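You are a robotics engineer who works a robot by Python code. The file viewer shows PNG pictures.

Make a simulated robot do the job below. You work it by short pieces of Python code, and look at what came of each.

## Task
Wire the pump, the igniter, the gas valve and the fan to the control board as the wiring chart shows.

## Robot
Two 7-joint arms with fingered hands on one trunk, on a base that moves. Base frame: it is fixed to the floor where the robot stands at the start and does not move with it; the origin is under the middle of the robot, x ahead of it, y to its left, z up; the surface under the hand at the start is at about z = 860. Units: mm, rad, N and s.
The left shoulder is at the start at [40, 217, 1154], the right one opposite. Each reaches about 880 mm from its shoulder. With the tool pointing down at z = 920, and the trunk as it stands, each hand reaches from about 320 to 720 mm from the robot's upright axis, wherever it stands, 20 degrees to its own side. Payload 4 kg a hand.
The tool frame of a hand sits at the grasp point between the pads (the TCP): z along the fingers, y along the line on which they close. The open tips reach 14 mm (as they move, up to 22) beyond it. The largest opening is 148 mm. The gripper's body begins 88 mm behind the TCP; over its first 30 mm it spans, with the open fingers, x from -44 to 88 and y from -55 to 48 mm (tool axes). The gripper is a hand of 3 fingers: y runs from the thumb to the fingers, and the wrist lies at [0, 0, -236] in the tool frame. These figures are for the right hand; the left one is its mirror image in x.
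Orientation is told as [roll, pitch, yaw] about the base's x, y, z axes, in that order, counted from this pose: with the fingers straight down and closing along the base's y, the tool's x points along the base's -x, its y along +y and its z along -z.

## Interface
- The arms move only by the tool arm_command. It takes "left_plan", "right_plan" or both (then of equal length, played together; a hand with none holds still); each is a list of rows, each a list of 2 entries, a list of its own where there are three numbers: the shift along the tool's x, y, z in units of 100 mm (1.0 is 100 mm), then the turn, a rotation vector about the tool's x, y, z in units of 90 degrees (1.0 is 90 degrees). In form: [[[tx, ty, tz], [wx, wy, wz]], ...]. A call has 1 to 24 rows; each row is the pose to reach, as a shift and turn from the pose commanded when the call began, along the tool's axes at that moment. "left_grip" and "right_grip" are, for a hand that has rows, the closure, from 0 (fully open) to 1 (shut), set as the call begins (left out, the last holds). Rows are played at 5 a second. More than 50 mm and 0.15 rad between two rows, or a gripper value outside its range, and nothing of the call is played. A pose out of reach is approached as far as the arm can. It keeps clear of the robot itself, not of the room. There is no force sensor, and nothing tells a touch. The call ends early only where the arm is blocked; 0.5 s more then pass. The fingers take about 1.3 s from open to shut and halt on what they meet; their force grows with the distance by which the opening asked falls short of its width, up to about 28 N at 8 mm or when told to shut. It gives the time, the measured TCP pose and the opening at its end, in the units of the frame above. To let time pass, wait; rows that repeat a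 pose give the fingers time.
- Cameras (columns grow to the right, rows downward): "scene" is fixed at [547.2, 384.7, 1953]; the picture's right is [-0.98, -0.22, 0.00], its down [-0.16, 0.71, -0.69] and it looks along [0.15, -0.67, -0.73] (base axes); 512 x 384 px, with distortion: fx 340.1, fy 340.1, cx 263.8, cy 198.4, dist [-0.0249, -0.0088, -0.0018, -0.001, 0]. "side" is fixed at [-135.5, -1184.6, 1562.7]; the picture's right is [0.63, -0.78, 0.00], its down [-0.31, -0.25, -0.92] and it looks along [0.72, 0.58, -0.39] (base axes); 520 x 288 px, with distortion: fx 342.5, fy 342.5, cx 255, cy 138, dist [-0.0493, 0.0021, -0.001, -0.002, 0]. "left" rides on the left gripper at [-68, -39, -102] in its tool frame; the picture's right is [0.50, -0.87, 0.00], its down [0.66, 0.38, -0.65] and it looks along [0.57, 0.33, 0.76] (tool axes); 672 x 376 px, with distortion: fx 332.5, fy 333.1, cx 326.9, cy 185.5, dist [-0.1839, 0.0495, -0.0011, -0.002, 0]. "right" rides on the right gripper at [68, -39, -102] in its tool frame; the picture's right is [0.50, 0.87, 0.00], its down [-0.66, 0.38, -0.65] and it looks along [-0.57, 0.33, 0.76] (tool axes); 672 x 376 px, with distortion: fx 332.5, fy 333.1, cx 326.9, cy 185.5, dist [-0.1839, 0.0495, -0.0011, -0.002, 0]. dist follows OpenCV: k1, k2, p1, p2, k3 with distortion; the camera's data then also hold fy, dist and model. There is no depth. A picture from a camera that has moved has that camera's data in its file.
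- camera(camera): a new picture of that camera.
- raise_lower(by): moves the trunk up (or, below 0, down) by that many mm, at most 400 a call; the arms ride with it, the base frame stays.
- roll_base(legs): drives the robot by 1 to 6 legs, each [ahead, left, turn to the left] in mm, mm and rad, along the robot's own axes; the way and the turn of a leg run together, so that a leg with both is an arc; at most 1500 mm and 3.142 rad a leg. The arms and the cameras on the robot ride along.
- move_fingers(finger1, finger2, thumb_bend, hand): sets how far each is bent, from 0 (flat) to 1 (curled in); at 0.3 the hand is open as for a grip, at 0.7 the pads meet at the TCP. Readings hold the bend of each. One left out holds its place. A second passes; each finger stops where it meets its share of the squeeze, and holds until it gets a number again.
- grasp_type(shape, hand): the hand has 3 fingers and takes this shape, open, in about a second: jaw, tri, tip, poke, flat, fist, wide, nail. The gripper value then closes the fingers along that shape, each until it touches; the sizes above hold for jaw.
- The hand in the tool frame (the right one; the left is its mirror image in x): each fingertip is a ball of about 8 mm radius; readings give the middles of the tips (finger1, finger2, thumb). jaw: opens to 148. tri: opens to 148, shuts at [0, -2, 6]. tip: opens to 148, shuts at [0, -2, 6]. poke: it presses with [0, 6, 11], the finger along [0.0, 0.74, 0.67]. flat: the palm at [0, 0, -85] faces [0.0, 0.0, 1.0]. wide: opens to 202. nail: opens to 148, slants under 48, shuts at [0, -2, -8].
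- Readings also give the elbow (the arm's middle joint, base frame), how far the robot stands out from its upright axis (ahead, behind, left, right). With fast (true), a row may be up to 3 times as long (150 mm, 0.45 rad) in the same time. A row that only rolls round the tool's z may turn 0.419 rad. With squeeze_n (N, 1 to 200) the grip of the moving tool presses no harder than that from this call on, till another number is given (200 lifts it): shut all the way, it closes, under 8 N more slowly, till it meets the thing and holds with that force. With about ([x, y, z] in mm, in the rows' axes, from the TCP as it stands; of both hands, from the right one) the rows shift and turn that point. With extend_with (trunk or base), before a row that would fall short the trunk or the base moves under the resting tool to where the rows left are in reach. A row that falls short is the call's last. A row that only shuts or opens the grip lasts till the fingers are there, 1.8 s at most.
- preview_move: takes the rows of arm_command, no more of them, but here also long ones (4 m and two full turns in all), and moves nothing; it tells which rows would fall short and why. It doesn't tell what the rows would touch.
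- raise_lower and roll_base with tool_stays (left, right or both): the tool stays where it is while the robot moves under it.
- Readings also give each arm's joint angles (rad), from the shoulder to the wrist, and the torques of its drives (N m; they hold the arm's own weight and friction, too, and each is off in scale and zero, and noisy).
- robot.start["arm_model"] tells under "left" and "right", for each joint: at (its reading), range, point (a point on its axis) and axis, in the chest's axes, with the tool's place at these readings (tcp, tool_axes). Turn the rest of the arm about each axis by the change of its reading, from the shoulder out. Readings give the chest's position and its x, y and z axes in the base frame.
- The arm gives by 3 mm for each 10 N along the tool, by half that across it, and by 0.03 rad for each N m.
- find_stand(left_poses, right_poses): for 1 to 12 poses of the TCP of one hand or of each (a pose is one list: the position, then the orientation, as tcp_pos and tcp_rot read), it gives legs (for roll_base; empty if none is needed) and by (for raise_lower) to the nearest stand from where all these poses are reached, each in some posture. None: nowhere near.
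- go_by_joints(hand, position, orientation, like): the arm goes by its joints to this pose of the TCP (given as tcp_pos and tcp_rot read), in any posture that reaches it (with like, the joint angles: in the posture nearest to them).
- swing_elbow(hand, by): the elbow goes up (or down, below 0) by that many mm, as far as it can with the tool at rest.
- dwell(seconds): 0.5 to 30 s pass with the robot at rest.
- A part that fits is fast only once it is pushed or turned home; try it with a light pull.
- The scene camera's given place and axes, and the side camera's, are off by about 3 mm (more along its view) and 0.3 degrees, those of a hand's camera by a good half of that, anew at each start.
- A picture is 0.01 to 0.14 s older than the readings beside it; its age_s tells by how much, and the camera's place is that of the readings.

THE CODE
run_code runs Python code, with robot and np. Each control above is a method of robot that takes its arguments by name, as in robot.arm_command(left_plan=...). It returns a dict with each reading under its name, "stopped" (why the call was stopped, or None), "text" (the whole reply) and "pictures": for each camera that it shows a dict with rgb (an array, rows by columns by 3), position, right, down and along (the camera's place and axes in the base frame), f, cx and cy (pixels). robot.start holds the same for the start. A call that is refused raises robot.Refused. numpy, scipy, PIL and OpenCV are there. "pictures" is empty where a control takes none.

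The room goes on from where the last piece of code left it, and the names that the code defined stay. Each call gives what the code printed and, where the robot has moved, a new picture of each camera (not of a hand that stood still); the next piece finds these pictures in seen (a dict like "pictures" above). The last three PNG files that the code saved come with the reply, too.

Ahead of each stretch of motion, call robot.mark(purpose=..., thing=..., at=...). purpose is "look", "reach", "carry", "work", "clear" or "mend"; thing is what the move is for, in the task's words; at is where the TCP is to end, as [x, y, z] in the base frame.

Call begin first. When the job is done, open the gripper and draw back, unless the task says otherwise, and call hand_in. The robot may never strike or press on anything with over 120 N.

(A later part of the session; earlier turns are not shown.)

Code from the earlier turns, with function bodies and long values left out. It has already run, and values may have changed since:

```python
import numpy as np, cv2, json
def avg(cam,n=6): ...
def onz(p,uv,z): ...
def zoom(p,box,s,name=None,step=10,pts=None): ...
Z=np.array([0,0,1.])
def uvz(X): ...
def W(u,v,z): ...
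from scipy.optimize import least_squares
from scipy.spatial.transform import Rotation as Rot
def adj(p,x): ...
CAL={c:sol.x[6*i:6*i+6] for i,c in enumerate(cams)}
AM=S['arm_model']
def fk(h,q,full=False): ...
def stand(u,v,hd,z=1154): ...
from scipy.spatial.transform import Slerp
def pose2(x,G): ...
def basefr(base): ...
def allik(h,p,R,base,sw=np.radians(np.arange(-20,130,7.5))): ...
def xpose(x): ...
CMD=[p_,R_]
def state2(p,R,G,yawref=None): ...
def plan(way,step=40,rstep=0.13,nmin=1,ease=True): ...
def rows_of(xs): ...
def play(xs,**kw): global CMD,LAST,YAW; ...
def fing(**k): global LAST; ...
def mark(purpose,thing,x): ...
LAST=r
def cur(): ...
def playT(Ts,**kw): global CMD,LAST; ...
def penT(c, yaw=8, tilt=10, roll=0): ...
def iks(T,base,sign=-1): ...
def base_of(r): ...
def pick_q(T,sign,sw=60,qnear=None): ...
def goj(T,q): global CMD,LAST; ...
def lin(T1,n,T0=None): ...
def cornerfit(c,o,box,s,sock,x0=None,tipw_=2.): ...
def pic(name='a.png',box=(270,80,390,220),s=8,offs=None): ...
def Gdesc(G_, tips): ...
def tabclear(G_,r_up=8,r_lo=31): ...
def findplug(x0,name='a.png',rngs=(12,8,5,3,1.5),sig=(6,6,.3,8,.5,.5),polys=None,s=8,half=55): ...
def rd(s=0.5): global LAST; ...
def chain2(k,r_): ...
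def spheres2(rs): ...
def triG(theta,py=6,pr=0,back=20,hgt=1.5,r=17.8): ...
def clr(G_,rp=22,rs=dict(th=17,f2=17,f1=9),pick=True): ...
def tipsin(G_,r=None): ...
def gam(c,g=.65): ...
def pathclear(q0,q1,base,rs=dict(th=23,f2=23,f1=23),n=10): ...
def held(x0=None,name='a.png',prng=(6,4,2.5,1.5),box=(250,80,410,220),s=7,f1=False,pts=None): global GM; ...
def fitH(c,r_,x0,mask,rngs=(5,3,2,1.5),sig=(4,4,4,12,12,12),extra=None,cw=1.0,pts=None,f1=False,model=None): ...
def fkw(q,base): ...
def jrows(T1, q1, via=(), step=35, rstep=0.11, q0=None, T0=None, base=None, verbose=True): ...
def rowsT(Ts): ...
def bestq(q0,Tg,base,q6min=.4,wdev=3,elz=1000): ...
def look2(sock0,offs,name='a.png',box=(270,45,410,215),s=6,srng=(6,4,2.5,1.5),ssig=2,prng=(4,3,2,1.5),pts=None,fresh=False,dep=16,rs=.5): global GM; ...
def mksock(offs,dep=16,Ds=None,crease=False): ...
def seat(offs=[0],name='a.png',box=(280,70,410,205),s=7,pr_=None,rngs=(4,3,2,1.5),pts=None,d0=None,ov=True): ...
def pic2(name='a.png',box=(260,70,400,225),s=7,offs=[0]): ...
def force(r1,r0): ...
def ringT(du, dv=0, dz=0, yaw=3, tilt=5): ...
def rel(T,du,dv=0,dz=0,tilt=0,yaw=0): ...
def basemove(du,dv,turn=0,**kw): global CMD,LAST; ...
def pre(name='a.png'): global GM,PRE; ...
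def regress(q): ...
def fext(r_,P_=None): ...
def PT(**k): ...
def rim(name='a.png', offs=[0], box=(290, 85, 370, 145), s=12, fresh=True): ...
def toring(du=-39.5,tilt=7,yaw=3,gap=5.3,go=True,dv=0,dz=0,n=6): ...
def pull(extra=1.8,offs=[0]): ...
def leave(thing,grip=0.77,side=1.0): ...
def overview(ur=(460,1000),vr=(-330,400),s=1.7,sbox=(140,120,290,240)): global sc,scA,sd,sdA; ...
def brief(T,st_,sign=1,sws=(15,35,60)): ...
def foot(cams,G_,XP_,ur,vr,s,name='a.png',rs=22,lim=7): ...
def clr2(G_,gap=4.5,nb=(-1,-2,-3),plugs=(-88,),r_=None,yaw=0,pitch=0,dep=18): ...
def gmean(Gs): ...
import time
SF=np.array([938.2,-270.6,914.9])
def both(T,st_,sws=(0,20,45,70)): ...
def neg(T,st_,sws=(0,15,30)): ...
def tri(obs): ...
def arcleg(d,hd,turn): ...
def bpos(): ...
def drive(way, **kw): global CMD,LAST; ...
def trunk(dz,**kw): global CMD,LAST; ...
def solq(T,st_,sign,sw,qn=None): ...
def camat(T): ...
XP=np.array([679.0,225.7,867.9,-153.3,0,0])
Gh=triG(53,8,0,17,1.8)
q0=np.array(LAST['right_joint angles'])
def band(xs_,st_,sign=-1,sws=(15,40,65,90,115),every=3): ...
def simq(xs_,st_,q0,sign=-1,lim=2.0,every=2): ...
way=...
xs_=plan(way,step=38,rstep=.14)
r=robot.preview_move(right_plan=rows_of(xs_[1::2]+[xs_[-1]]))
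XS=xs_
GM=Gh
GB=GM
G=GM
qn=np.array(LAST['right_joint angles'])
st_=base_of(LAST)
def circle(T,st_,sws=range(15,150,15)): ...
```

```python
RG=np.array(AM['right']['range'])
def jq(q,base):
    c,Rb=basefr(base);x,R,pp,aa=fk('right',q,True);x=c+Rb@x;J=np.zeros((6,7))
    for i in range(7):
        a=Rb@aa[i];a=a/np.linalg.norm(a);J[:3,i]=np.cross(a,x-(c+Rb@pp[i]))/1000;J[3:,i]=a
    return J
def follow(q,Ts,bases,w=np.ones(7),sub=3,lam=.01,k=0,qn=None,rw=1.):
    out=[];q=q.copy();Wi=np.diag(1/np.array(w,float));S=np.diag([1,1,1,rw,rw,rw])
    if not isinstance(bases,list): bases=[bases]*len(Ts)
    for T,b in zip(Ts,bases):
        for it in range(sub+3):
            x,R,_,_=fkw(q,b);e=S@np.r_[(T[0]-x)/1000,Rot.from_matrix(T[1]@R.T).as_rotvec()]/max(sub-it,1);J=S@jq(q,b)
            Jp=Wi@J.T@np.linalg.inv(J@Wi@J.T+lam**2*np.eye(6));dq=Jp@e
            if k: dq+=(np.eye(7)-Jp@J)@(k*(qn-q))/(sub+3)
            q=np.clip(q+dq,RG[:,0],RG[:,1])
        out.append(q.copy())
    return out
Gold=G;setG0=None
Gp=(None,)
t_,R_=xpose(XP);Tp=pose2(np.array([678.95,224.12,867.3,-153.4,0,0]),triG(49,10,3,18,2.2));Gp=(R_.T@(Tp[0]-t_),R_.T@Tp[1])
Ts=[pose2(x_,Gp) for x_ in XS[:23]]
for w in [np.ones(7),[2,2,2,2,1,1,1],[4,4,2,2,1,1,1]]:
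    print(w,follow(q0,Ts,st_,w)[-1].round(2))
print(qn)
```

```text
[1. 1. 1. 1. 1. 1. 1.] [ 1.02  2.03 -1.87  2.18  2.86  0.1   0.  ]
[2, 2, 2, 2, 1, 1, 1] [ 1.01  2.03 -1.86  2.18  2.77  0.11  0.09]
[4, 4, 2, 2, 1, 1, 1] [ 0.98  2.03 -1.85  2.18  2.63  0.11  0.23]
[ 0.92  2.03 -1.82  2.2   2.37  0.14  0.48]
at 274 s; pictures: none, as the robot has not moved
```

```python
WW=[4,4,2,2,1,1,1]
def show(qs,bases,every=4,xs=None):
    if not isinstance(bases,list): bases=[bases]*len(qs)
    for k in sorted(set(list(range(0,len(qs),every))+[len(qs)-1])):
        x,R,el,wr=fkw(qs[k],bases[k]);print('  ',state2(x,R,G,0).round(),qs[k].round(1),'elbow',uvz(el).round(),'wrist',uvz(wr).round())
b0=bpos()
for tgt in [(150,-50,50),(150,-50,35)]:
    bs=[stand(*(b0[:3]+(np.array(tgt)-b0[:3])*t),b0[3]) for t in np.linspace(0,1,21)[1:]]
    qs=follow(qn,[CMD]*20,bs,WW);print(tgt);show(qs,bs)
```

```text
(150, -50, 50)
   [ 751.  329. 1017.   56.   14.   -6.] [ 0.8  2.  -1.7  2.2  2.5  0.2  0.4] elbow [ 602.   -4. 1407.] wrist [ 668.  163. 1193.]
   [ 753.  339. 1030.   63.    7.   -1.] [ 0.4  1.8 -1.2  2.2  2.9  0.4 -0.2] elbow [ 648.  -43. 1381.] wrist [ 667.  163. 1193.]
   [ 776.  358. 1109.   67.  -11.   15.] [ 0.2  1.5 -0.7  2.3  2.9  0.9 -0.8] elbow [ 664. -104. 1289.] wrist [ 645.  162. 1206.]
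   [ 795.  343. 1132.   60.   -9.   19.] [ 0.8  1.2 -1.   2.2  2.9  1.1 -1. ] elbow [ 682. -119. 1232.] wrist [ 640.  156. 1212.]
   [ 793.  345. 1135.   60.   -8.   20.] [ 1.1  1.  -1.3  2.   2.9  1.2 -0.9] elbow [ 696. -118. 1230.] wrist [ 640.  155. 1211.]
   [ 787.  349. 1141.   62.   -9.   21.] [ 1.2  0.8 -1.5  1.8  2.9  1.2 -0.9] elbow [ 695. -118. 1239.] wrist [ 637.  154. 1211.]
(150, -50, 35)
   [ 751.  329. 1017.   56.   14.   -6.] [ 0.8  2.  -1.7  2.2  2.5  0.2  0.3] elbow [ 603.   -6. 1406.] wrist [ 668.  163. 1193.]
   [ 756.  350. 1048.   68.   -0.    3.] [ 0.1  1.7 -0.8  2.2  2.9  0.5 -0.4] elbow [ 643.  -58. 1363.] wrist [ 662.  164. 1195.]
   [ 797.  340. 1141.   62.  -15.   19.] [ 0.5  1.3 -0.8  2.3  2.9  1.1 -1.1] elbow [ 646. -120. 1241.] wrist [ 634.  158. 1216.]
   [ 799.  339. 1142.   60.  -12.   20.] [ 1.   1.  -1.3  2.1  2.9  1.2 -1. ] elbow [ 669. -121. 1227.] wrist [ 636.  156. 1215.]
   [ 771.  359. 1144.   68.  -13.   21.] [ 1.4  0.7 -1.7  1.8  2.9  1.  -0.8] elbow [ 678. -113. 1273.] wrist [ 632.  156. 1211.]
   [ 717.  366. 1065.   81.   -8.    7.] [ 1.8  0.2 -2.5  1.5  2.9  0.5  0.2] elbow [ 631.  -44. 1386.] wrist [ 645.  157. 1194.]
at 274 s; pictures: none, as the robot has not moved
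```

```python
def segdev(qa,qb,base,ts=(.2,.4,.6,.8)):
    Ta=fkw(qa,base);Tb=fkw(qb,base);sl=Slerp([0,1],Rot.from_matrix([Ta[1],Tb[1]]));o=[];p=[];xs=[]
    for t in ts:
        Tm=fkw(qa+(qb-qa)*t,base);o.append(np.degrees((sl(t).inv()*Rot.from_matrix(Tm[1])).as_rotvec()));p.append(Tm[0]-Ta[0]*(1-t)-Tb[0]*t);xs.append(state2(Tm[0],Tm[1],G,30))
    return np.array(o),np.array(p),np.array(xs+[state2(Tb[0],Tb[1],G,30)])
def boxp(x,lo,hi): return np.maximum(x-hi,0)+np.minimum(x-lo,0)
def chain(q0,qe,base,N,lo,hi,loe,hie,seed=0,wq=1):
    rng=np.random.default_rng(seed)
    def f(z):
        Q=[q0]+list(z.reshape(N,7));r=[]
        for a,b in zip(Q[:-1],Q[1:]):
            o,p,xs=segdev(a,b,base);r+=[o.ravel()/2,p.ravel()/60,(boxp(xs,lo,hi)/[15,15,15,8,8,5]).ravel(),(b-a)*.6,boxp(b,RG[:,0]+.25,RG[:,1]-.25)*20]
        r+=[boxp(xs[-1],loe,hie)/[10,10,5,5,5,4],(Q[-1]-qe)*np.array([.5,3,.5,.1,1,2,.5])*wq]
        return np.concatenate(r)
    z0=np.array([q0+(qe-q0)*(k+1)/N for k in range(N)])+rng.normal(0,.25 if seed else 0,(N,7))
    s=least_squares(f,z0.ravel(),max_nfev=40);return [q0]+list(s.x.reshape(N,7)),s.cost
def showchain(Q,base):
    for a,b in zip(Q[:-1],Q[1:]):
        o,p,xs=segdev(a,b,base);print('  ->',b.round(2),'dev %.1f %.0f'%(np.linalg.norm(o,axis=1).max(),np.linalg.norm(p,axis=1).max()),'mid',xs[1].round(),'end',xs[-1].round(),'elbow',uvz(fkw(b,base)[2]).round())
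qe=np.array([-.3,.6,1.5,2.1,2.1,-1.2,2.0])
lo=np.array([620,150,1000,-40,-20,-35]);hi=np.array([860,420,1400,90,110,40]);loe=np.array([680,180,1335,-30,50,-10]);hie=np.array([820,330,1360,40,100,35])
t0=time.time()
for N in (1,2):
    Q,cst=chain(qn,qe,st_,N,lo,hi,loe,hie);print(N,cst,time.time()-t0);showchain(Q,st_)
```

```text
1 16.053879355850057 1.2935984134674072
  -> [ 1.41  2.2  -1.21  1.91  2.62 -0.86  1.71] dev 1.9 46 mid [ 806.  367. 1139.   51.   28.    2.] end [ 826.  332. 1335.   41.   50.    6.] elbow [ 517.  -49. 1371.]
2 19.990368771308475 5.912438154220581
  -> [-0.27  2.19  0.5   1.2   2.73 -2.06  1.57] dev 4.1 69 mid [ 855.  347. 1164.   68.    5.  -19.] end [ 859.  435. 1401.   74.   -5.  -39.] elbow [ 645.  193. 1540.]
  -> [ 0.1   0.69  1.32  1.65  2.63 -1.76  2.14] dev 2.7 31 mid [ 841.  430. 1374.   78.   25.   -2.] end [ 822.  332. 1339.   42.   87.   37.] elbow [ 589.  169. 1069.]
at 274 s; pictures: none, as the robot has not moved
```

```python
def pos(T,st_,sws=(60,85,110)):
    sol=[s for s in allik('right',T[0],T[1],st_,np.radians(sws)) if s[1][5]>0 and s[1][1]<1.57]
    return ' | '.join('%d:%s'%(a+.1,q.round(1).tolist()) for a,q,mg,el in sol)
for hd in (57,40):
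  for d_ in (-250,-150,-50):
    s2=stand(152,SF[1]+d_,hd,1328)
    print(hd,d_,'\n  ins ',pos(pose2(np.r_[SF+[-5,0,0],0,90,0],G),s2),'\n  ring',pos(ringT(-32,tilt=9),s2))
clr2(G,nb=(1,),plugs=())
```

```text
57 -250 
  ins  60:[0.2, 0.6, -0.4, 1.1, 1.5, 0.5, 1.9] | 85:[0.4, 0.8, -0.9, 1.1, 1.7, 0.8, 1.9] | 110:[0.7, 0.9, -1.5, 1.1, 1.9, 1.1, 2.0] 
  ring 60:[0.6, 0.5, -0.8, 1.1, 2.0, 1.5, 0.9] | 85:[0.7, 0.6, -1.3, 1.1, 2.2, 1.7, 1.0] | 110:[1.0, 0.6, -1.8, 1.1, 2.5, 1.8, 1.2]
57 -150 
  ins  60:[-0.0, 0.6, -0.1, 1.3, 1.2, 0.3, 2.2] | 85:[0.0, 0.9, -0.5, 1.3, 1.5, 0.7, 2.0] | 110:[0.3, 1.0, -1.1, 1.3, 1.7, 1.0, 2.0] 
  ring 60:[0.2, 0.6, -0.5, 1.4, 1.9, 1.5, 0.8] | 85:[0.5, 0.8, -1.1, 1.4, 2.1, 1.7, 1.0] | 110:[0.8, 0.8, -1.7, 1.4, 2.3, 1.9, 1.2]
57 -50 
  ins  85:[-0.3, 0.8, -0.1, 1.3, 1.1, 0.5, 2.4] | 110:[-0.2, 1.0, -0.5, 1.3, 1.4, 0.9, 2.3] 
  ring 60:[-0.1, 0.6, -0.2, 1.6, 1.9, 1.3, 0.8] | 85:[0.1, 0.9, -0.6, 1.6, 2.0, 1.6, 1.0] | 110:[0.5, 1.0, -1.3, 1.6, 2.1, 1.8, 1.2]
40 -250 
  ins  60:[0.6, 0.4, -0.9, 0.8, 1.3, 0.5, 2.1] | 85:[0.8, 0.5, -1.3, 0.8, 1.6, 0.7, 2.1] | 110:[0.9, 0.5, -1.8, 0.8, 1.9, 0.9, 2.2] 
  ring 60:[0.8, 0.1, -1.1, 0.5, 2.0, 1.2, 1.1] | 85:[0.9, 0.1, -1.6, 0.5, 2.4, 1.3, 1.2] | 110:[1.0, 0.1, -2.0, 0.5, 2.7, 1.4, 1.4]
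40 -150 
  ins  60:[0.4, 0.6, -0.6, 1.1, 1.2, 0.4, 2.2] | 85:[0.6, 0.7, -1.1, 1.1, 1.5, 0.7, 2.1] | 110:[0.8, 0.7, -1.7, 1.1, 1.7, 1.0, 2.1] 
  ring 60:[0.6, 0.4, -1.0, 1.1, 2.0, 1.4, 0.9] | 85:[0.8, 0.5, -1.5, 1.1, 2.2, 1.6, 1.1] | 110:[1.0, 0.5, -1.9, 1.1, 2.5, 1.7, 1.3]
40 -50 
  ins  60:[0.2, 0.7, -0.3, 1.2, 0.6, 0.3, 2.8] | 85:[0.3, 0.8, -0.8, 1.2, 1.2, 0.6, 2.4] | 110:[0.6, 0.9, -1.4, 1.2, 1.5, 0.9, 2.3] 
  ring 60:[0.4, 0.6, -0.7, 1.4, 2.0, 1.3, 0.9] | 85:[0.6, 0.7, -1.3, 1.4, 2.1, 1.5, 1.0] | 110:[0.9, 0.7, -1.8, 1.4, 2.3, 1.7, 1.2]
{'table': '13.0 wrist', 'own': '2.5 f12', 'board': '17.3 f11', 'nb': '28.4 th2'}
at 274 s; pictures: none, as the robot has not moved
```

```python
def chain2_(q0,guess,base,lo,hi,ends,qe=None,wq=None,mg=.25,wd=.6):
    N=len(guess)
    def f(z):
        Q=[q0]+list(z.reshape(N,7));r=[]
        for a,b,(l,h) in zip(Q[:-1],Q[1:],ends):
            o,p,xs=segdev(a,b,base);r+=[o.ravel()/2,p.ravel()/50,(boxp(xs,lo,hi)/[15,15,15,8,8,5]).ravel(),(b-a)*wd,boxp(b,RG[:,0]+mg,RG[:,1]-mg)*20,boxp(xs[-1],np.array(l),np.array(h))/[6,6,4,4,4,3]]
        if qe is not None: r+=[(Q[-1]-qe)*wq]
        return np.concatenate(r)
    s=least_squares(f,np.array(guess,float).ravel(),max_nfev=60);return [q0]+list(s.x.reshape(N,7)),s.cost
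lo=np.array([620,150,1000,-40,-20,-35]);hi=np.array([860,480,1400,100,110,40])
for gs in [[1.41,2.2,-1.21,1.91,2.62,-0.86,1.71],[1.6,2.0,-1.2,1.9,2.3,.4,1.7]]:
    Q,cst=chain2_(qn,[gs],st_,lo,hi,[([690,380,1335,20,40,-10],[760,450,1350,90,100,35])]);print(cst);showchain(Q,st_)
```

```text
2.772128694163747
  -> [ 1.83  2.32 -1.63  2.28  2.41 -0.34  1.12] dev 2.0 41 mid [ 777.  384. 1153.   53.   23.   13.] end [ 761.  380. 1335.   47.   39.   35.] elbow [ 482.  -61. 1271.]
2.7721280216432636
  -> [ 1.83  2.32 -1.63  2.28  2.41 -0.34  1.13] dev 2.0 41 mid [ 777.  384. 1153.   53.   23.   13.] end [ 761.  380. 1335.   47.   39.   35.] elbow [ 482.  -61. 1271.]
at 274 s; pictures: none, as the robot has not moved
```

```python
QH=Q[1].copy()
sF=stand(105,-385,72,1329);Th=fkw(QH,sF);print('hang',state2(Th[0],Th[1],G,0).round())
print('ins ',pos(pose2(np.r_[SF+[-5,0,0],0,90,-1.5],G),sF),'\nring',pos(ringT(-32,tilt=9),sF))
lo=np.array([600,-480,950,-20,20,-25]);hi=np.array([880,-150,1400,100,110,45])
Q2,cst=chain2_(QH,[[1.2,1.8,-1.5,1.9,2.1,.2,1.5],[0,1,-.6,1.4,1.4,.8,2.1]],sF,lo,hi,[([660,-400,1090,0,40,-10],[740,-340,1150,60,100,30]),([850,-295,955,-6,86,-4],[870,-275,975,6,94,2])],qe=np.array([0,1,-.6,1.4,1.4,.8,2.1]),wq=np.array([.5,2,.5,0,1,2,2]))
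print(cst);showchain(Q2,sF)
```

```text
hang [ 689. -213. 1335.   62.   39.   35.]
ins  85:[-0.4, 0.8, 0.2, 1.2, 1.1, 0.5, 2.6] | 110:[-0.5, 1.0, -0.2, 1.2, 1.4, 0.8, 2.4] 
ring 60:[-0.2, 0.6, 0.1, 1.4, 2.0, 1.2, 0.9] | 85:[-0.2, 0.9, -0.3, 1.4, 2.0, 1.5, 1.1] | 110:[0.1, 1.1, -0.8, 1.4, 2.2, 1.7, 1.2]
8.869749042269524
  -> [ 0.76  1.91 -2.2   2.34  1.51  1.69  0.85] dev 1.7 72 mid [ 746. -200. 1227.   44.   41.   29.] end [ 742. -339. 1090.   22.   40.   22.] elbow [ 635. -600. 1389.]
  -> [ 0.83  1.53 -2.19  1.68  1.66  1.5   2.18] dev 0.6 13 mid [ 790. -322. 1035.   14.   59.   13.] end [ 862. -275.  975.    7.   85.   -4.] elbow [ 676. -512. 1293.]
at 274 s; pictures: none, as the robot has not moved
```

```python
Th=fkw(QH,st_);Th=(Th[0],Th[1])
robot.mark(purpose='carry',thing='blue lead, lifted clear of the other leads',at=Th[0].round(1).tolist())
goj(Th,QH);YAW=47
rd(1.0);x,c=held(f1=True,name='c.png')
sc=avg('scene',3);scA=adj(sc,CAL['scene']);sd=avg('side',3);sdA=adj(sd,CAL['side']);zoom(sd,(120,20,270,200),6,'b.png');
```

```text
goj None cmd-meas [ 0.81 -0.44  0.19] q [1.049, 2.342, -1.468, 2.292, 1.03, 0.583, 2.107] elbow [ 488.  -42. 1448.] tips [[10.1, 5.6, 4.8], [-7.9, 10.9, 4.7], [0.1, -14.3, 5.0]] t 276.8
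bend [0.68, 0.68, 0.65] tips [[10.1, 5.6, 4.8], [-7.9, 10.9, 4.7], [0.1, -14.3, 5.0]] gap 26.4 t 277.9
plug [ 760.58  379.54 1334.83   48.98   37.6    33.87] 75 0.28 [0.23 0.38 0.23 0.92 0.65 1.  ] 
 handz [ 0.79 -0.07 -0.61] tips [-7.5 -3.5 14.1] [-17.8 -13.6   2. ] [-15.7  12.8   1.2]
at 278 s; pictures: scene, right, side, c.png, b.png
```

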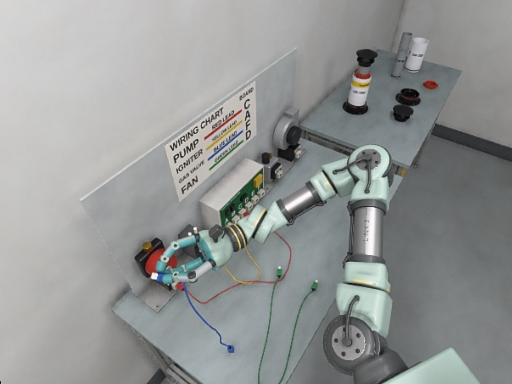

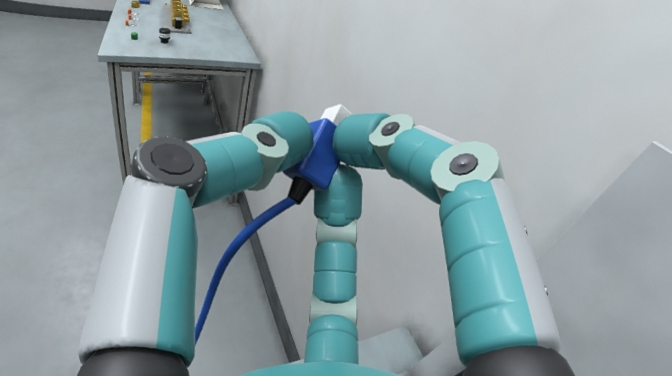

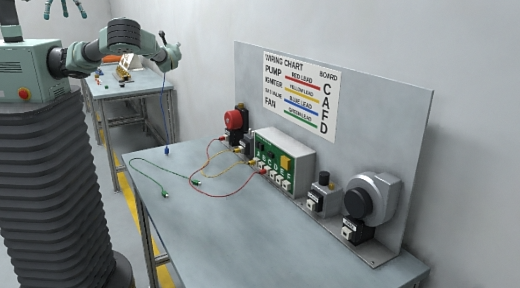

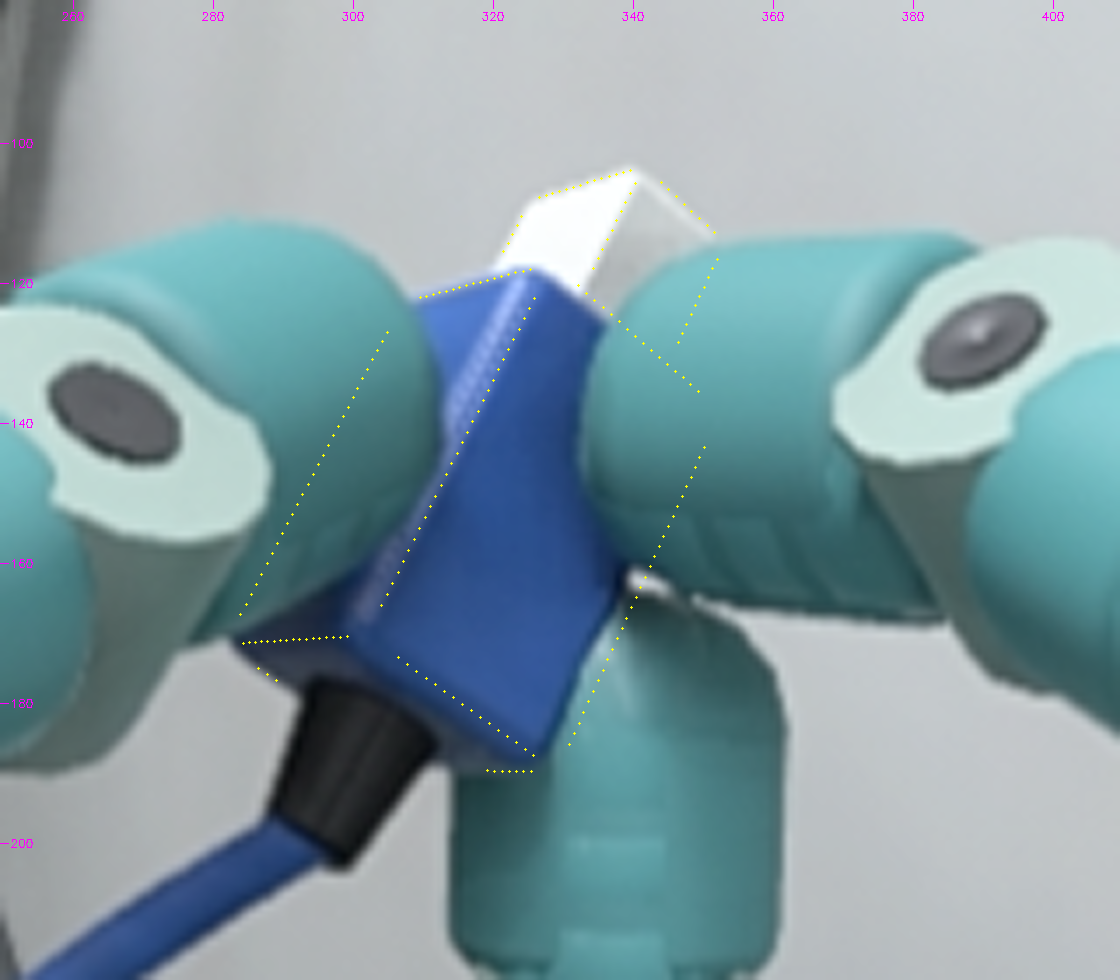

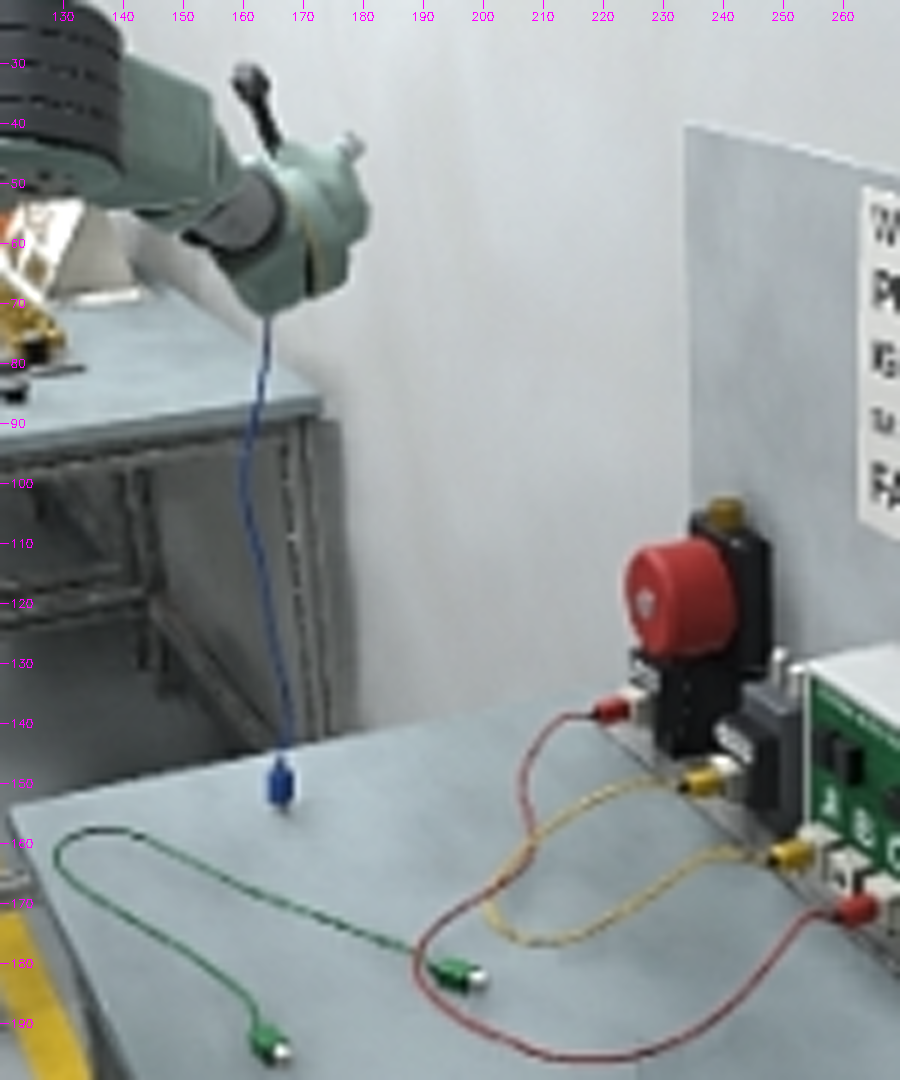

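```python
zoom(sc,(215,335,245,360),25,'a.png',step=5)
def bluec(p,box):
    x0,y0,x1,y1=box;im=p['rgb'][y0:y1,x0:x1].astype(float);w=np.clip(im[...,2]-im[...,0]-45,0,None);w=cv2.erode(w,np.ones((3,3)));yy,xx=np.mgrid[y0:y1,x0:x1];return (w*xx).sum()/w.sum(),(w*yy).sum()/w.sum()
a=bluec(sc,(220,340,240,358));b=bluec(sd,(160,143,173,156));print(a,b,tri([(scA,a),(sdA,b)]))
print(uvz(onz(sdA,(166.5,154.5),860)),uvz(onz(sdA,(166.5,154.5),880)))
```

```text
(np.float64(230.04833836858006), np.float64(348.2930513595166)) (np.float64(165.875), np.float64(150.0625)) [664.37 306.04 887.74]
[666.13 315.18 860.  ] [655.84 273.28 880.  ]
at 278 s; pictures: a.png
```

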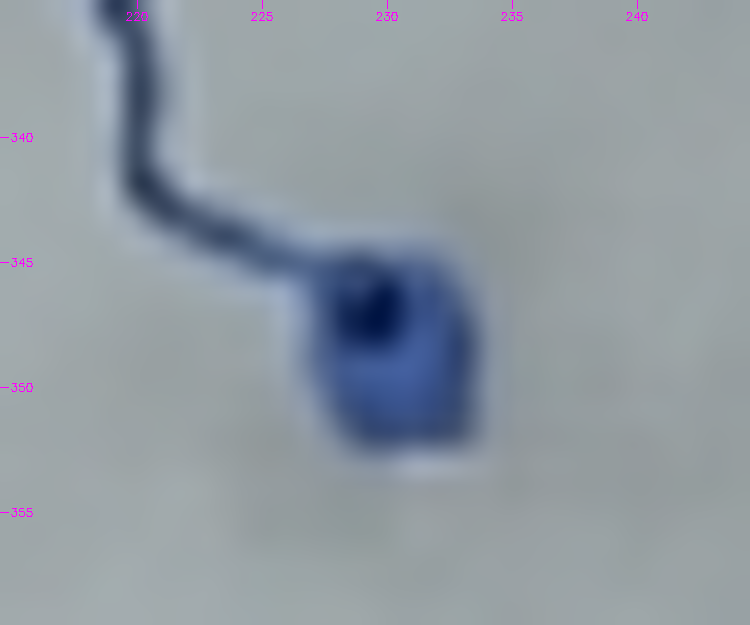

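```python
GB2=GM;GM=gmean([GB,GB,GB2]);G=GM;YAW=47
qn=np.array(LAST['right_joint angles']);st_=base_of(LAST);x0=cur();print(x0)
Tup=[(CMD[0]+Z*d,CMD[1]) for d in (8,18,28)];qu=follow(qn,Tup,st_,WW)[-1];print(qu.round(2))
def planfrom(xa,way,**kw):
    global CMD,YAW
    sv=(CMD,YAW);CMD=list(pose2(xa,G));YAW=xa[3]
    try: return plan(way,**kw)
    finally: CMD,YAW=sv
b2rel=np.array([664,306])-bpos()[:2]
for w in [(130,-370,80),(120,-370,72)]:
    sF=stand(*w,1329);Th=fkw(qu,sF);xa=state2(Th[0],Th[1],G,60);a=np.radians(w[2]-bpos()[2]);print(w,'plug',xa.round(),'b2',(np.array(w[:2])+np.array([[np.cos(a),-np.sin(a)],[np.sin(a),np.cos(a)]])@b2rel).round())
    way=[(xa[0]+10,xa[1]-110,1300,xa[3]-8,45,28),(715,-330,1190,42,58,16),(775,-345,1070,18,76,5),(850,-295,975,3,88,-1),(SF[0]-30,SF[1],SF[2]+3,0,90,-1.5)]
    xs_=planfrom(xa,way,step=36);qs=follow(qu,[pose2(x_,G) for x_ in xs_],sF,WW);print(len(xs_));show(qs,sF,3)
    qr=follow(qs[-1],lin(ringT(-35,tilt=9),6,pose2(xs_[-1],G)),sF,WW);show(qr,sF,6)
```

```text
[ 761.26  379.68 1334.8    47.96   38.21   34.86]
[ 1.02  2.36 -1.37  2.27  1.01  0.55  2.22]
(130, -370, 80) plug [ 685. -118. 1364.   71.   38.   35.] b2 [ 624. -224.]
20
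   [ 686. -134. 1357.   70.   39.   34.] [ 1.   2.4 -1.4  2.3  0.9  0.6  2.3] elbow [ 579. -622. 1466.] wrist [ 684. -389. 1354.]
   [ 695. -223. 1304.   63.   45.   28.] [ 1.   2.6 -1.7  2.2  0.7  0.9  2.3] elbow [ 531. -652. 1479.] wrist [ 676. -477. 1316.]
   [ 702. -294. 1230.   52.   53.   20.] [ 1.   2.6 -2.   2.2  0.6  1.   2.2] elbow [ 526. -653. 1482.] wrist [ 654. -543. 1260.]
   [ 732. -338. 1146.   33.   64.   12.] [ 1.1  2.5 -2.3  2.1  0.9  1.1  2.1] elbow [ 542. -664. 1435.] wrist [ 625. -567. 1186.]
   [ 791. -335. 1076.   16.   78.    7.] [ 1.4  2.3 -2.6  2.   1.2  1.1  2.1] elbow [ 579. -656. 1346.] wrist [ 635. -536. 1100.]
   [ 880. -294. 1070.    1.   93.    8.] [ 1.9  2.4 -2.6  1.8  1.4  0.9  2.1] elbow [ 572. -642. 1227.] wrist [ 683. -456. 1051.]
   [ 922. -281.  955.   -2.   91.    1.] [ 2.4  2.6 -2.6  1.5  1.1  0.5  2.4] elbow [ 529. -589. 1097.] wrist [ 716. -431.  963.]
   [ 927. -273.  946.   -1.   91.    1.] [ 2.4  2.6 -2.6  1.4  1.   0.5  2.5] elbow [ 531. -578. 1089.] wrist [ 723. -426.  956.]
   [ 935. -264.  957.   -6.   89.    3.] [ 2.5  2.6 -2.6  1.5  1.4  0.5  2. ] elbow [ 532. -572. 1085.] wrist [ 718. -400.  968.]
   [ 972. -309. 1018.  -40.   85.    9.] [ 2.7  2.6 -2.6  1.6  1.9  1.2  0.9] elbow [ 543. -511. 1052.] wrist [ 717. -296. 1015.]
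(120, -370, 72) plug [ 705. -198. 1364.   63.   38.   35.] b2 [ 630. -294.]
19
   [ 706. -214. 1360.   62.   39.   34.] [ 1.   2.4 -1.4  2.3  0.9  0.6  2.3] elbow [ 529. -682. 1467.] wrist [ 669. -467. 1356.]
   [ 715. -303. 1309.   56.   44.   29.] [ 1.   2.5 -1.7  2.2  0.7  0.9  2.4] elbow [ 486. -701. 1478.] wrist [ 662. -552. 1319.]
   [ 715. -328. 1206.   44.   56.   18.] [ 1.1  2.5 -2.   2.2  0.8  0.8  2.3] elbow [ 507. -704. 1447.] wrist [ 639. -569. 1242.]
   [ 744. -342. 1115.   27.   69.    9.] [ 1.2  2.3 -2.3  2.1  1.1  0.9  2.1] elbow [ 541. -701. 1383.] wrist [ 622. -562. 1155.]
   [ 821. -313. 1076.   11.   85.    7.] [ 1.6  2.1 -2.6  2.   1.4  1.2  2. ] elbow [ 599. -657. 1308.] wrist [ 650. -503. 1081.]
   [ 864. -280.  967.    2.   90.   -1.] [ 1.   1.4 -2.6  1.7  1.6  2.   2. ] elbow [ 696. -453. 1264.] wrist [ 669. -443.  986.]
   [ 908. -271.  918.   -0.   90.   -1.] [ 0.9  1.2 -2.6  1.4  1.9  1.9  2.3] elbow [ 688. -408. 1218.] wrist [ 707. -427.  940.]
   [ 910. -271.  917.   -6.   88.   -1.] [ 0.9  1.2 -2.5  1.4  2.   1.9  2.2] elbow [ 690. -406. 1224.] wrist [ 695. -405.  944.]
   [ 917. -274.  916.  -34.   76.    4.] [ 1.   1.1 -2.4  1.5  2.5  1.9  1.7] elbow [ 687. -361. 1220.] wrist [ 665. -283.  953.]
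at 278 s; pictures: none, as the robot has not moved
```

```python
s1=(152,-130,57);Th=fkw(qu,stand(*s1,1329));xa=state2(Th[0],Th[1],G,50);print(xa.round())
for tgt in [(152,-430,57),(152,-400,42),(152,-330,35)]:
    bs=[stand(*(np.array(s1)+(np.array(tgt)-s1)*t),1329) for t in np.linspace(0,1,21)[1:]]
    qs=follow(qu,[(Th[0],Th[1])]*20,bs,WW);print(tgt);show(qs,bs,7);sF=bs[-1]
    way=[(xa[0]-15,xa[1]-120,1300,xa[3]-8,45,28),(735,-345,1180,28,60,15),(780,-350,1070,12,78,5),(850,-295,975,2,88,-1),(SF[0]-30,SF[1],SF[2]+3,0,90,-1.5)]
    xs_=planfrom(xa,way,step=36);q2=follow(qs[-1],[pose2(x_,G) for x_ in xs_],sF,WW);print(' descent',len(xs_));show(q2,sF,4)
    qr=follow(q2[-1],lin(ringT(-35,tilt=9),6,pose2(xs_[-1],G)),sF,WW);show(qr[-1:],sF,6)
```

```text
[ 761. -115. 1364.   48.   38.   35.]
(152, -430, 57)
   [ 761. -115. 1364.   48.   38.   35.] [ 1.   2.3 -1.3  2.3  1.1  0.5  2.2] elbow [ 490. -548. 1454.] wrist [ 661. -349. 1358.]
   [ 761. -115. 1364.   48.   38.   35.] [ 0.9  2.1 -1.   2.4  2.2  0.4  1.1] elbow [ 580. -604. 1439.] wrist [ 661. -349. 1358.]
   [ 758. -115. 1379.   51.   33.   40.] [ 0.4  1.7 -0.4  2.3  2.9  0.6  0.2] elbow [ 668. -629. 1370.] wrist [ 660. -350. 1358.]
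   [ 761. -132. 1423.   52.   24.   52.] [ 1.   1.3 -0.8  2.3  2.9  0.9 -0.3] elbow [ 706. -618. 1289.] wrist [ 651. -353. 1359.]
 descent 20
   [ 757. -142. 1409.   52.   26.   49.] [ 1.   1.4 -0.9  2.3  2.9  0.9 -0.2] elbow [ 701. -637. 1302.] wrist [ 649. -367. 1354.]
   [ 745. -251. 1288.   38.   46.   27.] [ 0.9  1.8 -1.2  2.5  2.7  0.8  0.5] elbow [ 638. -746. 1373.] wrist [ 625. -476. 1304.]
   [ 735. -344. 1186.   29.   59.   16.] [ 1.   2.  -1.7  2.5  1.9  0.9  1.2] elbow [ 599. -783. 1389.] wrist [ 603. -559. 1223.]
   [ 786. -349. 1059.   11.   79.    4.] [ 0.9  1.6 -2.   2.2  1.7  1.4  1.5] elbow [ 670. -703. 1305.] wrist [ 613. -534. 1090.]
   [ 862. -289.  962.    1.   89.   -1.] [ 0.9  1.2 -2.   1.7  1.8  1.5  1.8] elbow [ 697. -595. 1222.] wrist [ 665. -449.  986.]
   [ 908. -271.  918.   -0.   90.   -2.] [ 0.9  1.  -2.   1.4  1.9  1.4  2. ] elbow [ 692. -554. 1188.] wrist [ 707. -427.  940.]
   [ 917. -274.  916.  -34.   76.    4.] [ 0.9  0.8 -1.9  1.4  2.4  1.9  1.3] elbow [ 678. -468. 1161.] wrist [ 665. -283.  953.]
(152, -400, 42)
   [ 761. -115. 1364.   48.   38.   35.] [ 1.   2.3 -1.3  2.3  1.1  0.5  2.2] elbow [ 490. -549. 1453.] wrist [ 661. -349. 1358.]
   [ 761. -115. 1364.   48.   38.   35.] [ 0.8  1.9 -0.9  2.3  2.3  0.4  1. ] elbow [ 582. -610. 1419.] wrist [ 661. -349. 1358.]
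   [ 753. -130. 1427.   60.   13.   53.] [ 1.1  1.3 -0.9  2.3  2.9  0.7 -0.3] elbow [ 659. -625. 1300.] wrist [ 647. -352. 1358.]
   [ 757. -116. 1388.   53.   30.   42.] [ 1.7  1.1 -1.7  2.1  2.9  0.7  0.1] elbow [ 681. -628. 1356.] wrist [ 659. -350. 1358.]
 descent 20
   [ 756. -131. 1376.   51.   33.   40.] [ 1.8  1.1 -1.7  2.1  2.9  0.7  0.1] elbow [ 676. -643. 1362.] wrist [ 655. -365. 1354.]
   [ 745. -251. 1290.   39.   46.   27.] [ 1.8  1.4 -1.9  2.4  2.9  0.7  0.3] elbow [ 622. -753. 1337.] wrist [ 625. -476. 1304.]
   [ 735. -344. 1186.   29.   59.   16.] [ 1.7  1.7 -2.2  2.4  2.4  0.6  0.9] elbow [ 557. -820. 1311.] wrist [ 603. -559. 1223.]
   [ 786. -349. 1059.   11.   79.    4.] [ 1.5  1.3 -2.5  2.1  1.8  1.3  1.6] elbow [ 645. -715. 1300.] wrist [ 613. -534. 1090.]
   [ 862. -289.  962.    1.   89.   -1.] [ 1.3  0.9 -2.4  1.6  1.9  1.5  1.9] elbow [ 678. -577. 1233.] wrist [ 665. -449.  986.]
   [ 908. -271.  918.   -0.   90.   -2.] [ 1.2  0.7 -2.4  1.3  2.   1.4  2.1] elbow [ 668. -533. 1195.] wrist [ 707. -427.  940.]
   [ 917. -274.  916.  -34.   76.    4.] [ 1.2  0.5 -2.3  1.2  2.6  1.8  1.4] elbow [ 649. -447. 1179.] wrist [ 665. -283.  953.]
(152, -330, 35)
   [ 761. -115. 1364.   48.   38.   35.] [ 1.   2.3 -1.3  2.3  1.1  0.5  2.2] elbow [ 488. -547. 1453.] wrist [ 661. -349. 1358.]
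   [ 761. -115. 1364.   48.   38.   35.] [ 0.8  1.9 -0.9  2.3  2.2  0.3  1.2] elbow [ 563. -605. 1412.] wrist [ 661. -349. 1358.]
   [ 761. -115. 1364.   48.   38.   35.] [-0.6  1.9  0.4  2.2  2.5  0.5  0.8] elbow [ 616. -615. 1433.] wrist [ 661. -349. 1358.]
   [ 761. -115. 1364.   48.   38.   35.] [-0.8  2.2  0.6  2.1  2.4  0.7  1. ] elbow [ 625. -600. 1478.] wrist [ 661. -349. 1358.]
 descent 20
   [ 759. -131. 1358.   47.   39.   34.] [-0.8  2.2  0.6  2.1  2.4  0.7  1. ] elbow [ 621. -615. 1473.] wrist [ 657. -365. 1354.]
   [ 745. -251. 1288.   38.   46.   27.] [-0.6  1.8  0.3  2.3  2.5  0.5  0.8] elbow [ 570. -736. 1389.] wrist [ 625. -476. 1304.]
   [ 735. -344. 1186.   29.   59.   16.] [-1.   1.3  0.7  2.3  2.8  0.2  0.6] elbow [ 480. -805. 1274.] wrist [ 603. -559. 1223.]
   [ 786. -349. 1059.   11.   79.    4.] [-0.3  1.  -0.1  2.1  2.4  0.3  1. ] elbow [ 461. -762. 1144.] wrist [ 613. -534. 1090.]
   [ 862. -289.  962.    1.   89.   -1.] [ 0.   0.6 -0.2  1.6  2.3  0.1  1.1] elbow [ 464. -636. 1034.] wrist [ 665. -449.  986.]
   [ 908. -271.  918.   -0.   90.   -2.] [ 0.2  0.4 -0.   1.2  2.3 -0.2  1.1] elbow [ 465. -550. 1005.] wrist [ 707. -427.  940.]
   [ 917. -274.  916.  -34.   76.    4.] [ 0.3  0.2 -0.2  1.3  1.8  0.8  0.7] elbow [ 455. -463.  995.] wrist [ 665. -283.  953.]
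at 278 s; pictures: none, as the robot has not moved
```

```python
for w,z_ in [((135,-400,57),1229),((135,-440,57),1229),((135,-420,50),1229)]:
    sF=stand(*w,z_);Th=fkw(qu,sF);print(w,'hang',state2(Th[0],Th[1],G,50).round())
    print('ins ',pos(pose2(np.r_[SF+[-5,0,0],0,90,-1.5],G),sF,(85,110,125)),'\nring',pos(ringT(-32,tilt=9),sF,(60,85,110)))
    lo=np.array([600,-520,950,-20,20,-25]);hi=np.array([880,-150,1400,100,110,45])
    Q2,cst=chain2_(qu,[[0.4,1.1,-1.1,1.6,1.6,.9,2.1]],sF,lo,hi,[([835,-310,960,-6,80,-4],[865,-280,1000,10,94,4])],qe=np.array([.3,1.1,-1,1.6,1.6,.9,2.1]),wq=np.array([.5,1,1,0,1,2,1]))
    print(cst);showchain(Q2,sF)
```

```text
(135, -400, 57) hang [ 744. -385. 1264.   48.   38.   35.]
ins  85:[-0.1, 1.0, -0.2, 1.6, 2.0, 0.6, 1.6] | 110:[0.2, 1.3, -0.9, 1.6, 1.9, 0.9, 1.9] | 125:[0.8, 1.3, -1.6, 1.6, 1.9, 1.1, 2.0] 
ring 60:[0.2, 0.8, -0.4, 1.7, 2.1, 1.6, 0.5] | 85:[0.5, 1.0, -0.9, 1.7, 2.1, 1.8, 0.7] | 110:[1.0, 1.1, -1.7, 1.7, 2.3, 2.0, 1.0]
7.247553899756944
  -> [ 0.77  1.74 -1.5   1.91  1.78  0.56  2.24] dev 2.9 33 mid [ 814. -354. 1186.   33.   60.   22.] end [ 867. -311. 1001.   19.   79.   -6.] elbow [ 635. -701. 1254.]
(135, -440, 57) hang [ 744. -425. 1264.   48.   38.   35.]
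ins  85:[0.1, 1.0, -0.4, 1.6, 2.1, 0.7, 1.6] | 110:[0.5, 1.2, -1.2, 1.6, 2.0, 1.0, 1.8] | 125:[1.0, 1.2, -1.9, 1.6, 2.0, 1.2, 1.9] 
ring 60:[0.3, 0.7, -0.5, 1.6, 2.0, 1.6, 0.5] | 85:[0.6, 0.9, -1.1, 1.6, 2.2, 1.8, 0.7] | 110:[1.1, 1.0, -1.8, 1.6, 2.4, 2.0, 1.0]
8.381660243769385
  -> [ 0.76  1.65 -1.43  1.88  1.84  0.55  2.19] dev 2.9 38 mid [ 818. -381. 1189.   33.   61.   23.] end [ 868. -311. 1000.   20.   81.   -5.] elbow [ 648. -722. 1233.]
(135, -420, 50) hang [ 742. -479. 1264.   41.   38.   35.]
ins  85:[0.3, 1.0, -0.7, 1.5, 2.1, 0.6, 1.6] | 110:[0.8, 1.1, -1.5, 1.5, 2.0, 0.9, 1.8] | 125:[1.1, 1.1, -2.0, 1.5, 2.0, 1.1, 2.0] 
ring 60:[0.5, 0.7, -0.7, 1.6, 2.1, 1.6, 0.6] | 85:[0.8, 0.8, -1.2, 1.6, 2.2, 1.8, 0.8] | 110:[1.2, 0.8, -1.9, 1.6, 2.4, 1.9, 1.0]
7.569161053573178
  -> [ 0.79  1.5  -1.42  1.82  1.7   0.58  2.32] dev 3.0 41 mid [ 820. -424. 1188.   28.   63.   24.] end [ 867. -311. 1000.   19.   89.   -4.] elbow [ 632. -730. 1195.]
at 278 s; pictures: none, as the robot has not moved
```

```python
robot.mark(purpose='carry',thing='blue lead past the other leads to socket F',at=W(730,-120,1360).round(1).tolist())
playT(Tup);print(LAST['right_joint angles'])
drive([(135,-105,57)])
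sc=avg('scene',2);scA=adj(sc,CAL['scene']);sd=avg('side',2);sdA=adj(sd,CAL['side']);zoom(sd,(120,20,320,230),5,'b.png');
```

```text
cmd-meas [-1.18 -0.58  1.09] tips [[10.1, 5.6, 4.8], [-7.9, 10.9, 4.7], [0.1, -14.3, 5.0]] tau [-4.18, 8.57, 4.87, -2.04, 0.17, 0.55, 0.06] t 279.4
[0.997, 2.381, -1.37, 2.281, 1.016, 0.581, 2.204]
base None [ 135.45 -105.37   57.5  1327.1 ] tcp [ 737. -102. 1358.] t 283.3
at 284 s; pictures: scene, right, left, side, b.png
```

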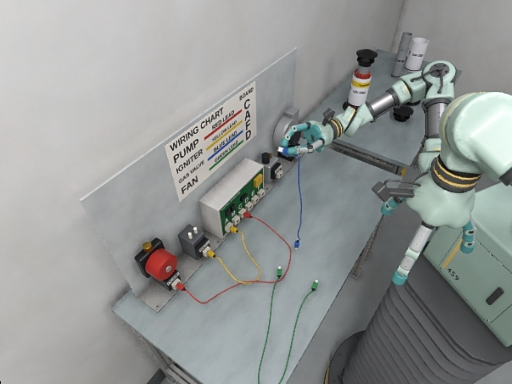

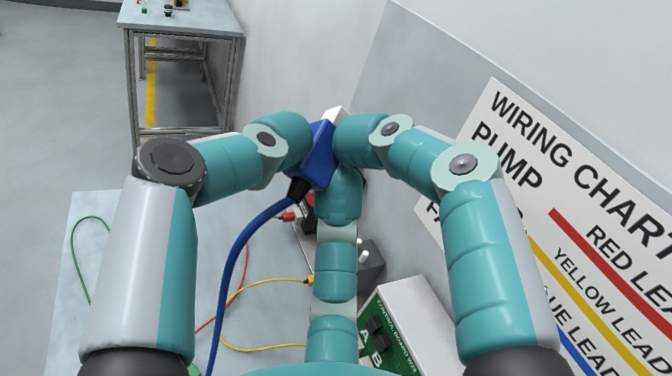

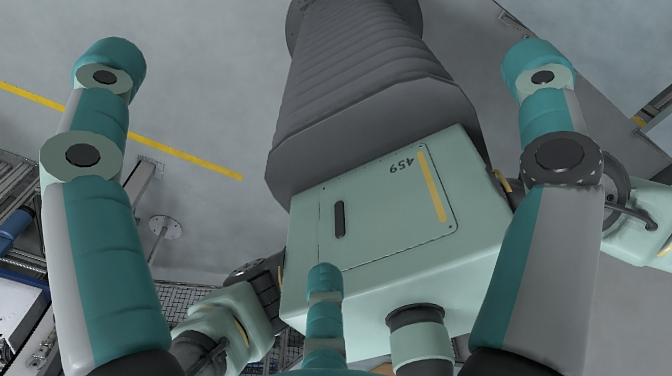

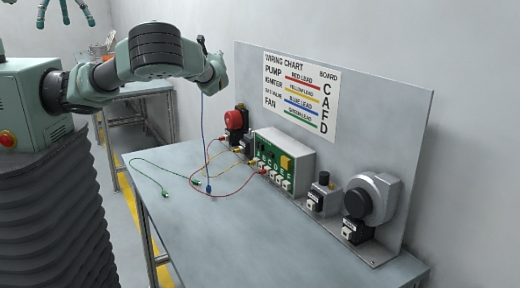

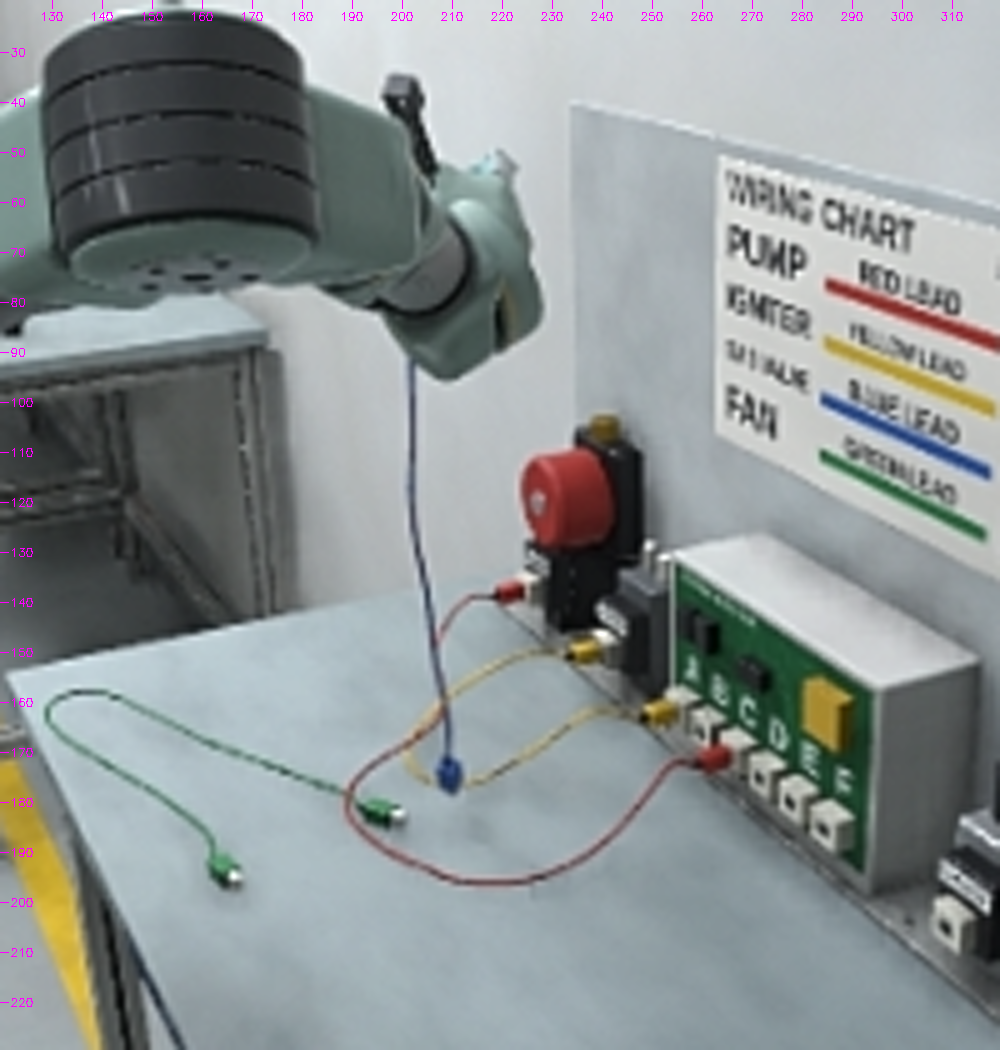

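```python
def bluec2(p,box,th=45):
    x0,y0,x1,y1=box;im=p['rgb'][y0:y1,x0:x1].astype(float);w=np.clip(im[...,2]-im[...,0]-th,0,None);w=cv2.erode(w,np.ones((3,3)));yy,xx=np.mgrid[y0:y1,x0:x1];return (w*xx).sum()/w.sum(),(w*yy).sum()/w.sum()
for k in range(5):
    r1=robot.camera(camera='scene');r2=robot.camera(camera='side');p1=adj(r1['pictures']['scene'],CAL['scene']);p2=adj(r2['pictures']['side'],CAL['side'])
    a=bluec2(p1,(265,215,335,275));b=bluec2(p2,(180,160,245,205));print(r1.get('time_s'),np.round(a,1),np.round(b,1),tri([(p1,a),(p2,b)]).round())
```

```text
None [292.1 249.5] [206.  192.5] [ 693. -117.  880.]
None [292.7 243.2] [211.4 180. ] [ 705. -119.  924.]
None [279.2 252.9] [204.1 186. ] [714. -71. 884.]
None [298.9 243.9] [211.4 185.3] [ 692. -138.  913.]
None [278.7 249.9] [206.  182.3] [720. -73. 898.]
at 290 s; pictures: none, as the robot has not moved
```

```python
robot.mark(purpose='carry',thing='blue lead, its far plug laid on free table',at=W(735,-430,1255).round(1).tolist())
drive([(85,-215,57)])
trunk(-105)
drive([(135,-440,57)])
overview(ur=(460,1000),vr=(-600,100),s=1.7,sbox=(150,100,400,288))
```

```text
base None [  87.79 -213.61   57.02 1328.9 ] tcp [ 689. -214. 1356.] t 292.6
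trunk None [  85.88 -214.79   57.01 1223.3 ] tcp [ 688. -217. 1254.] t 294.8
base None [ 141.52 -438.49   57.22 1221.6 ] tcp [ 745. -439. 1251.] t 297.6
at 298 s; pictures: scene, right, left, side, a.png, b.png
```

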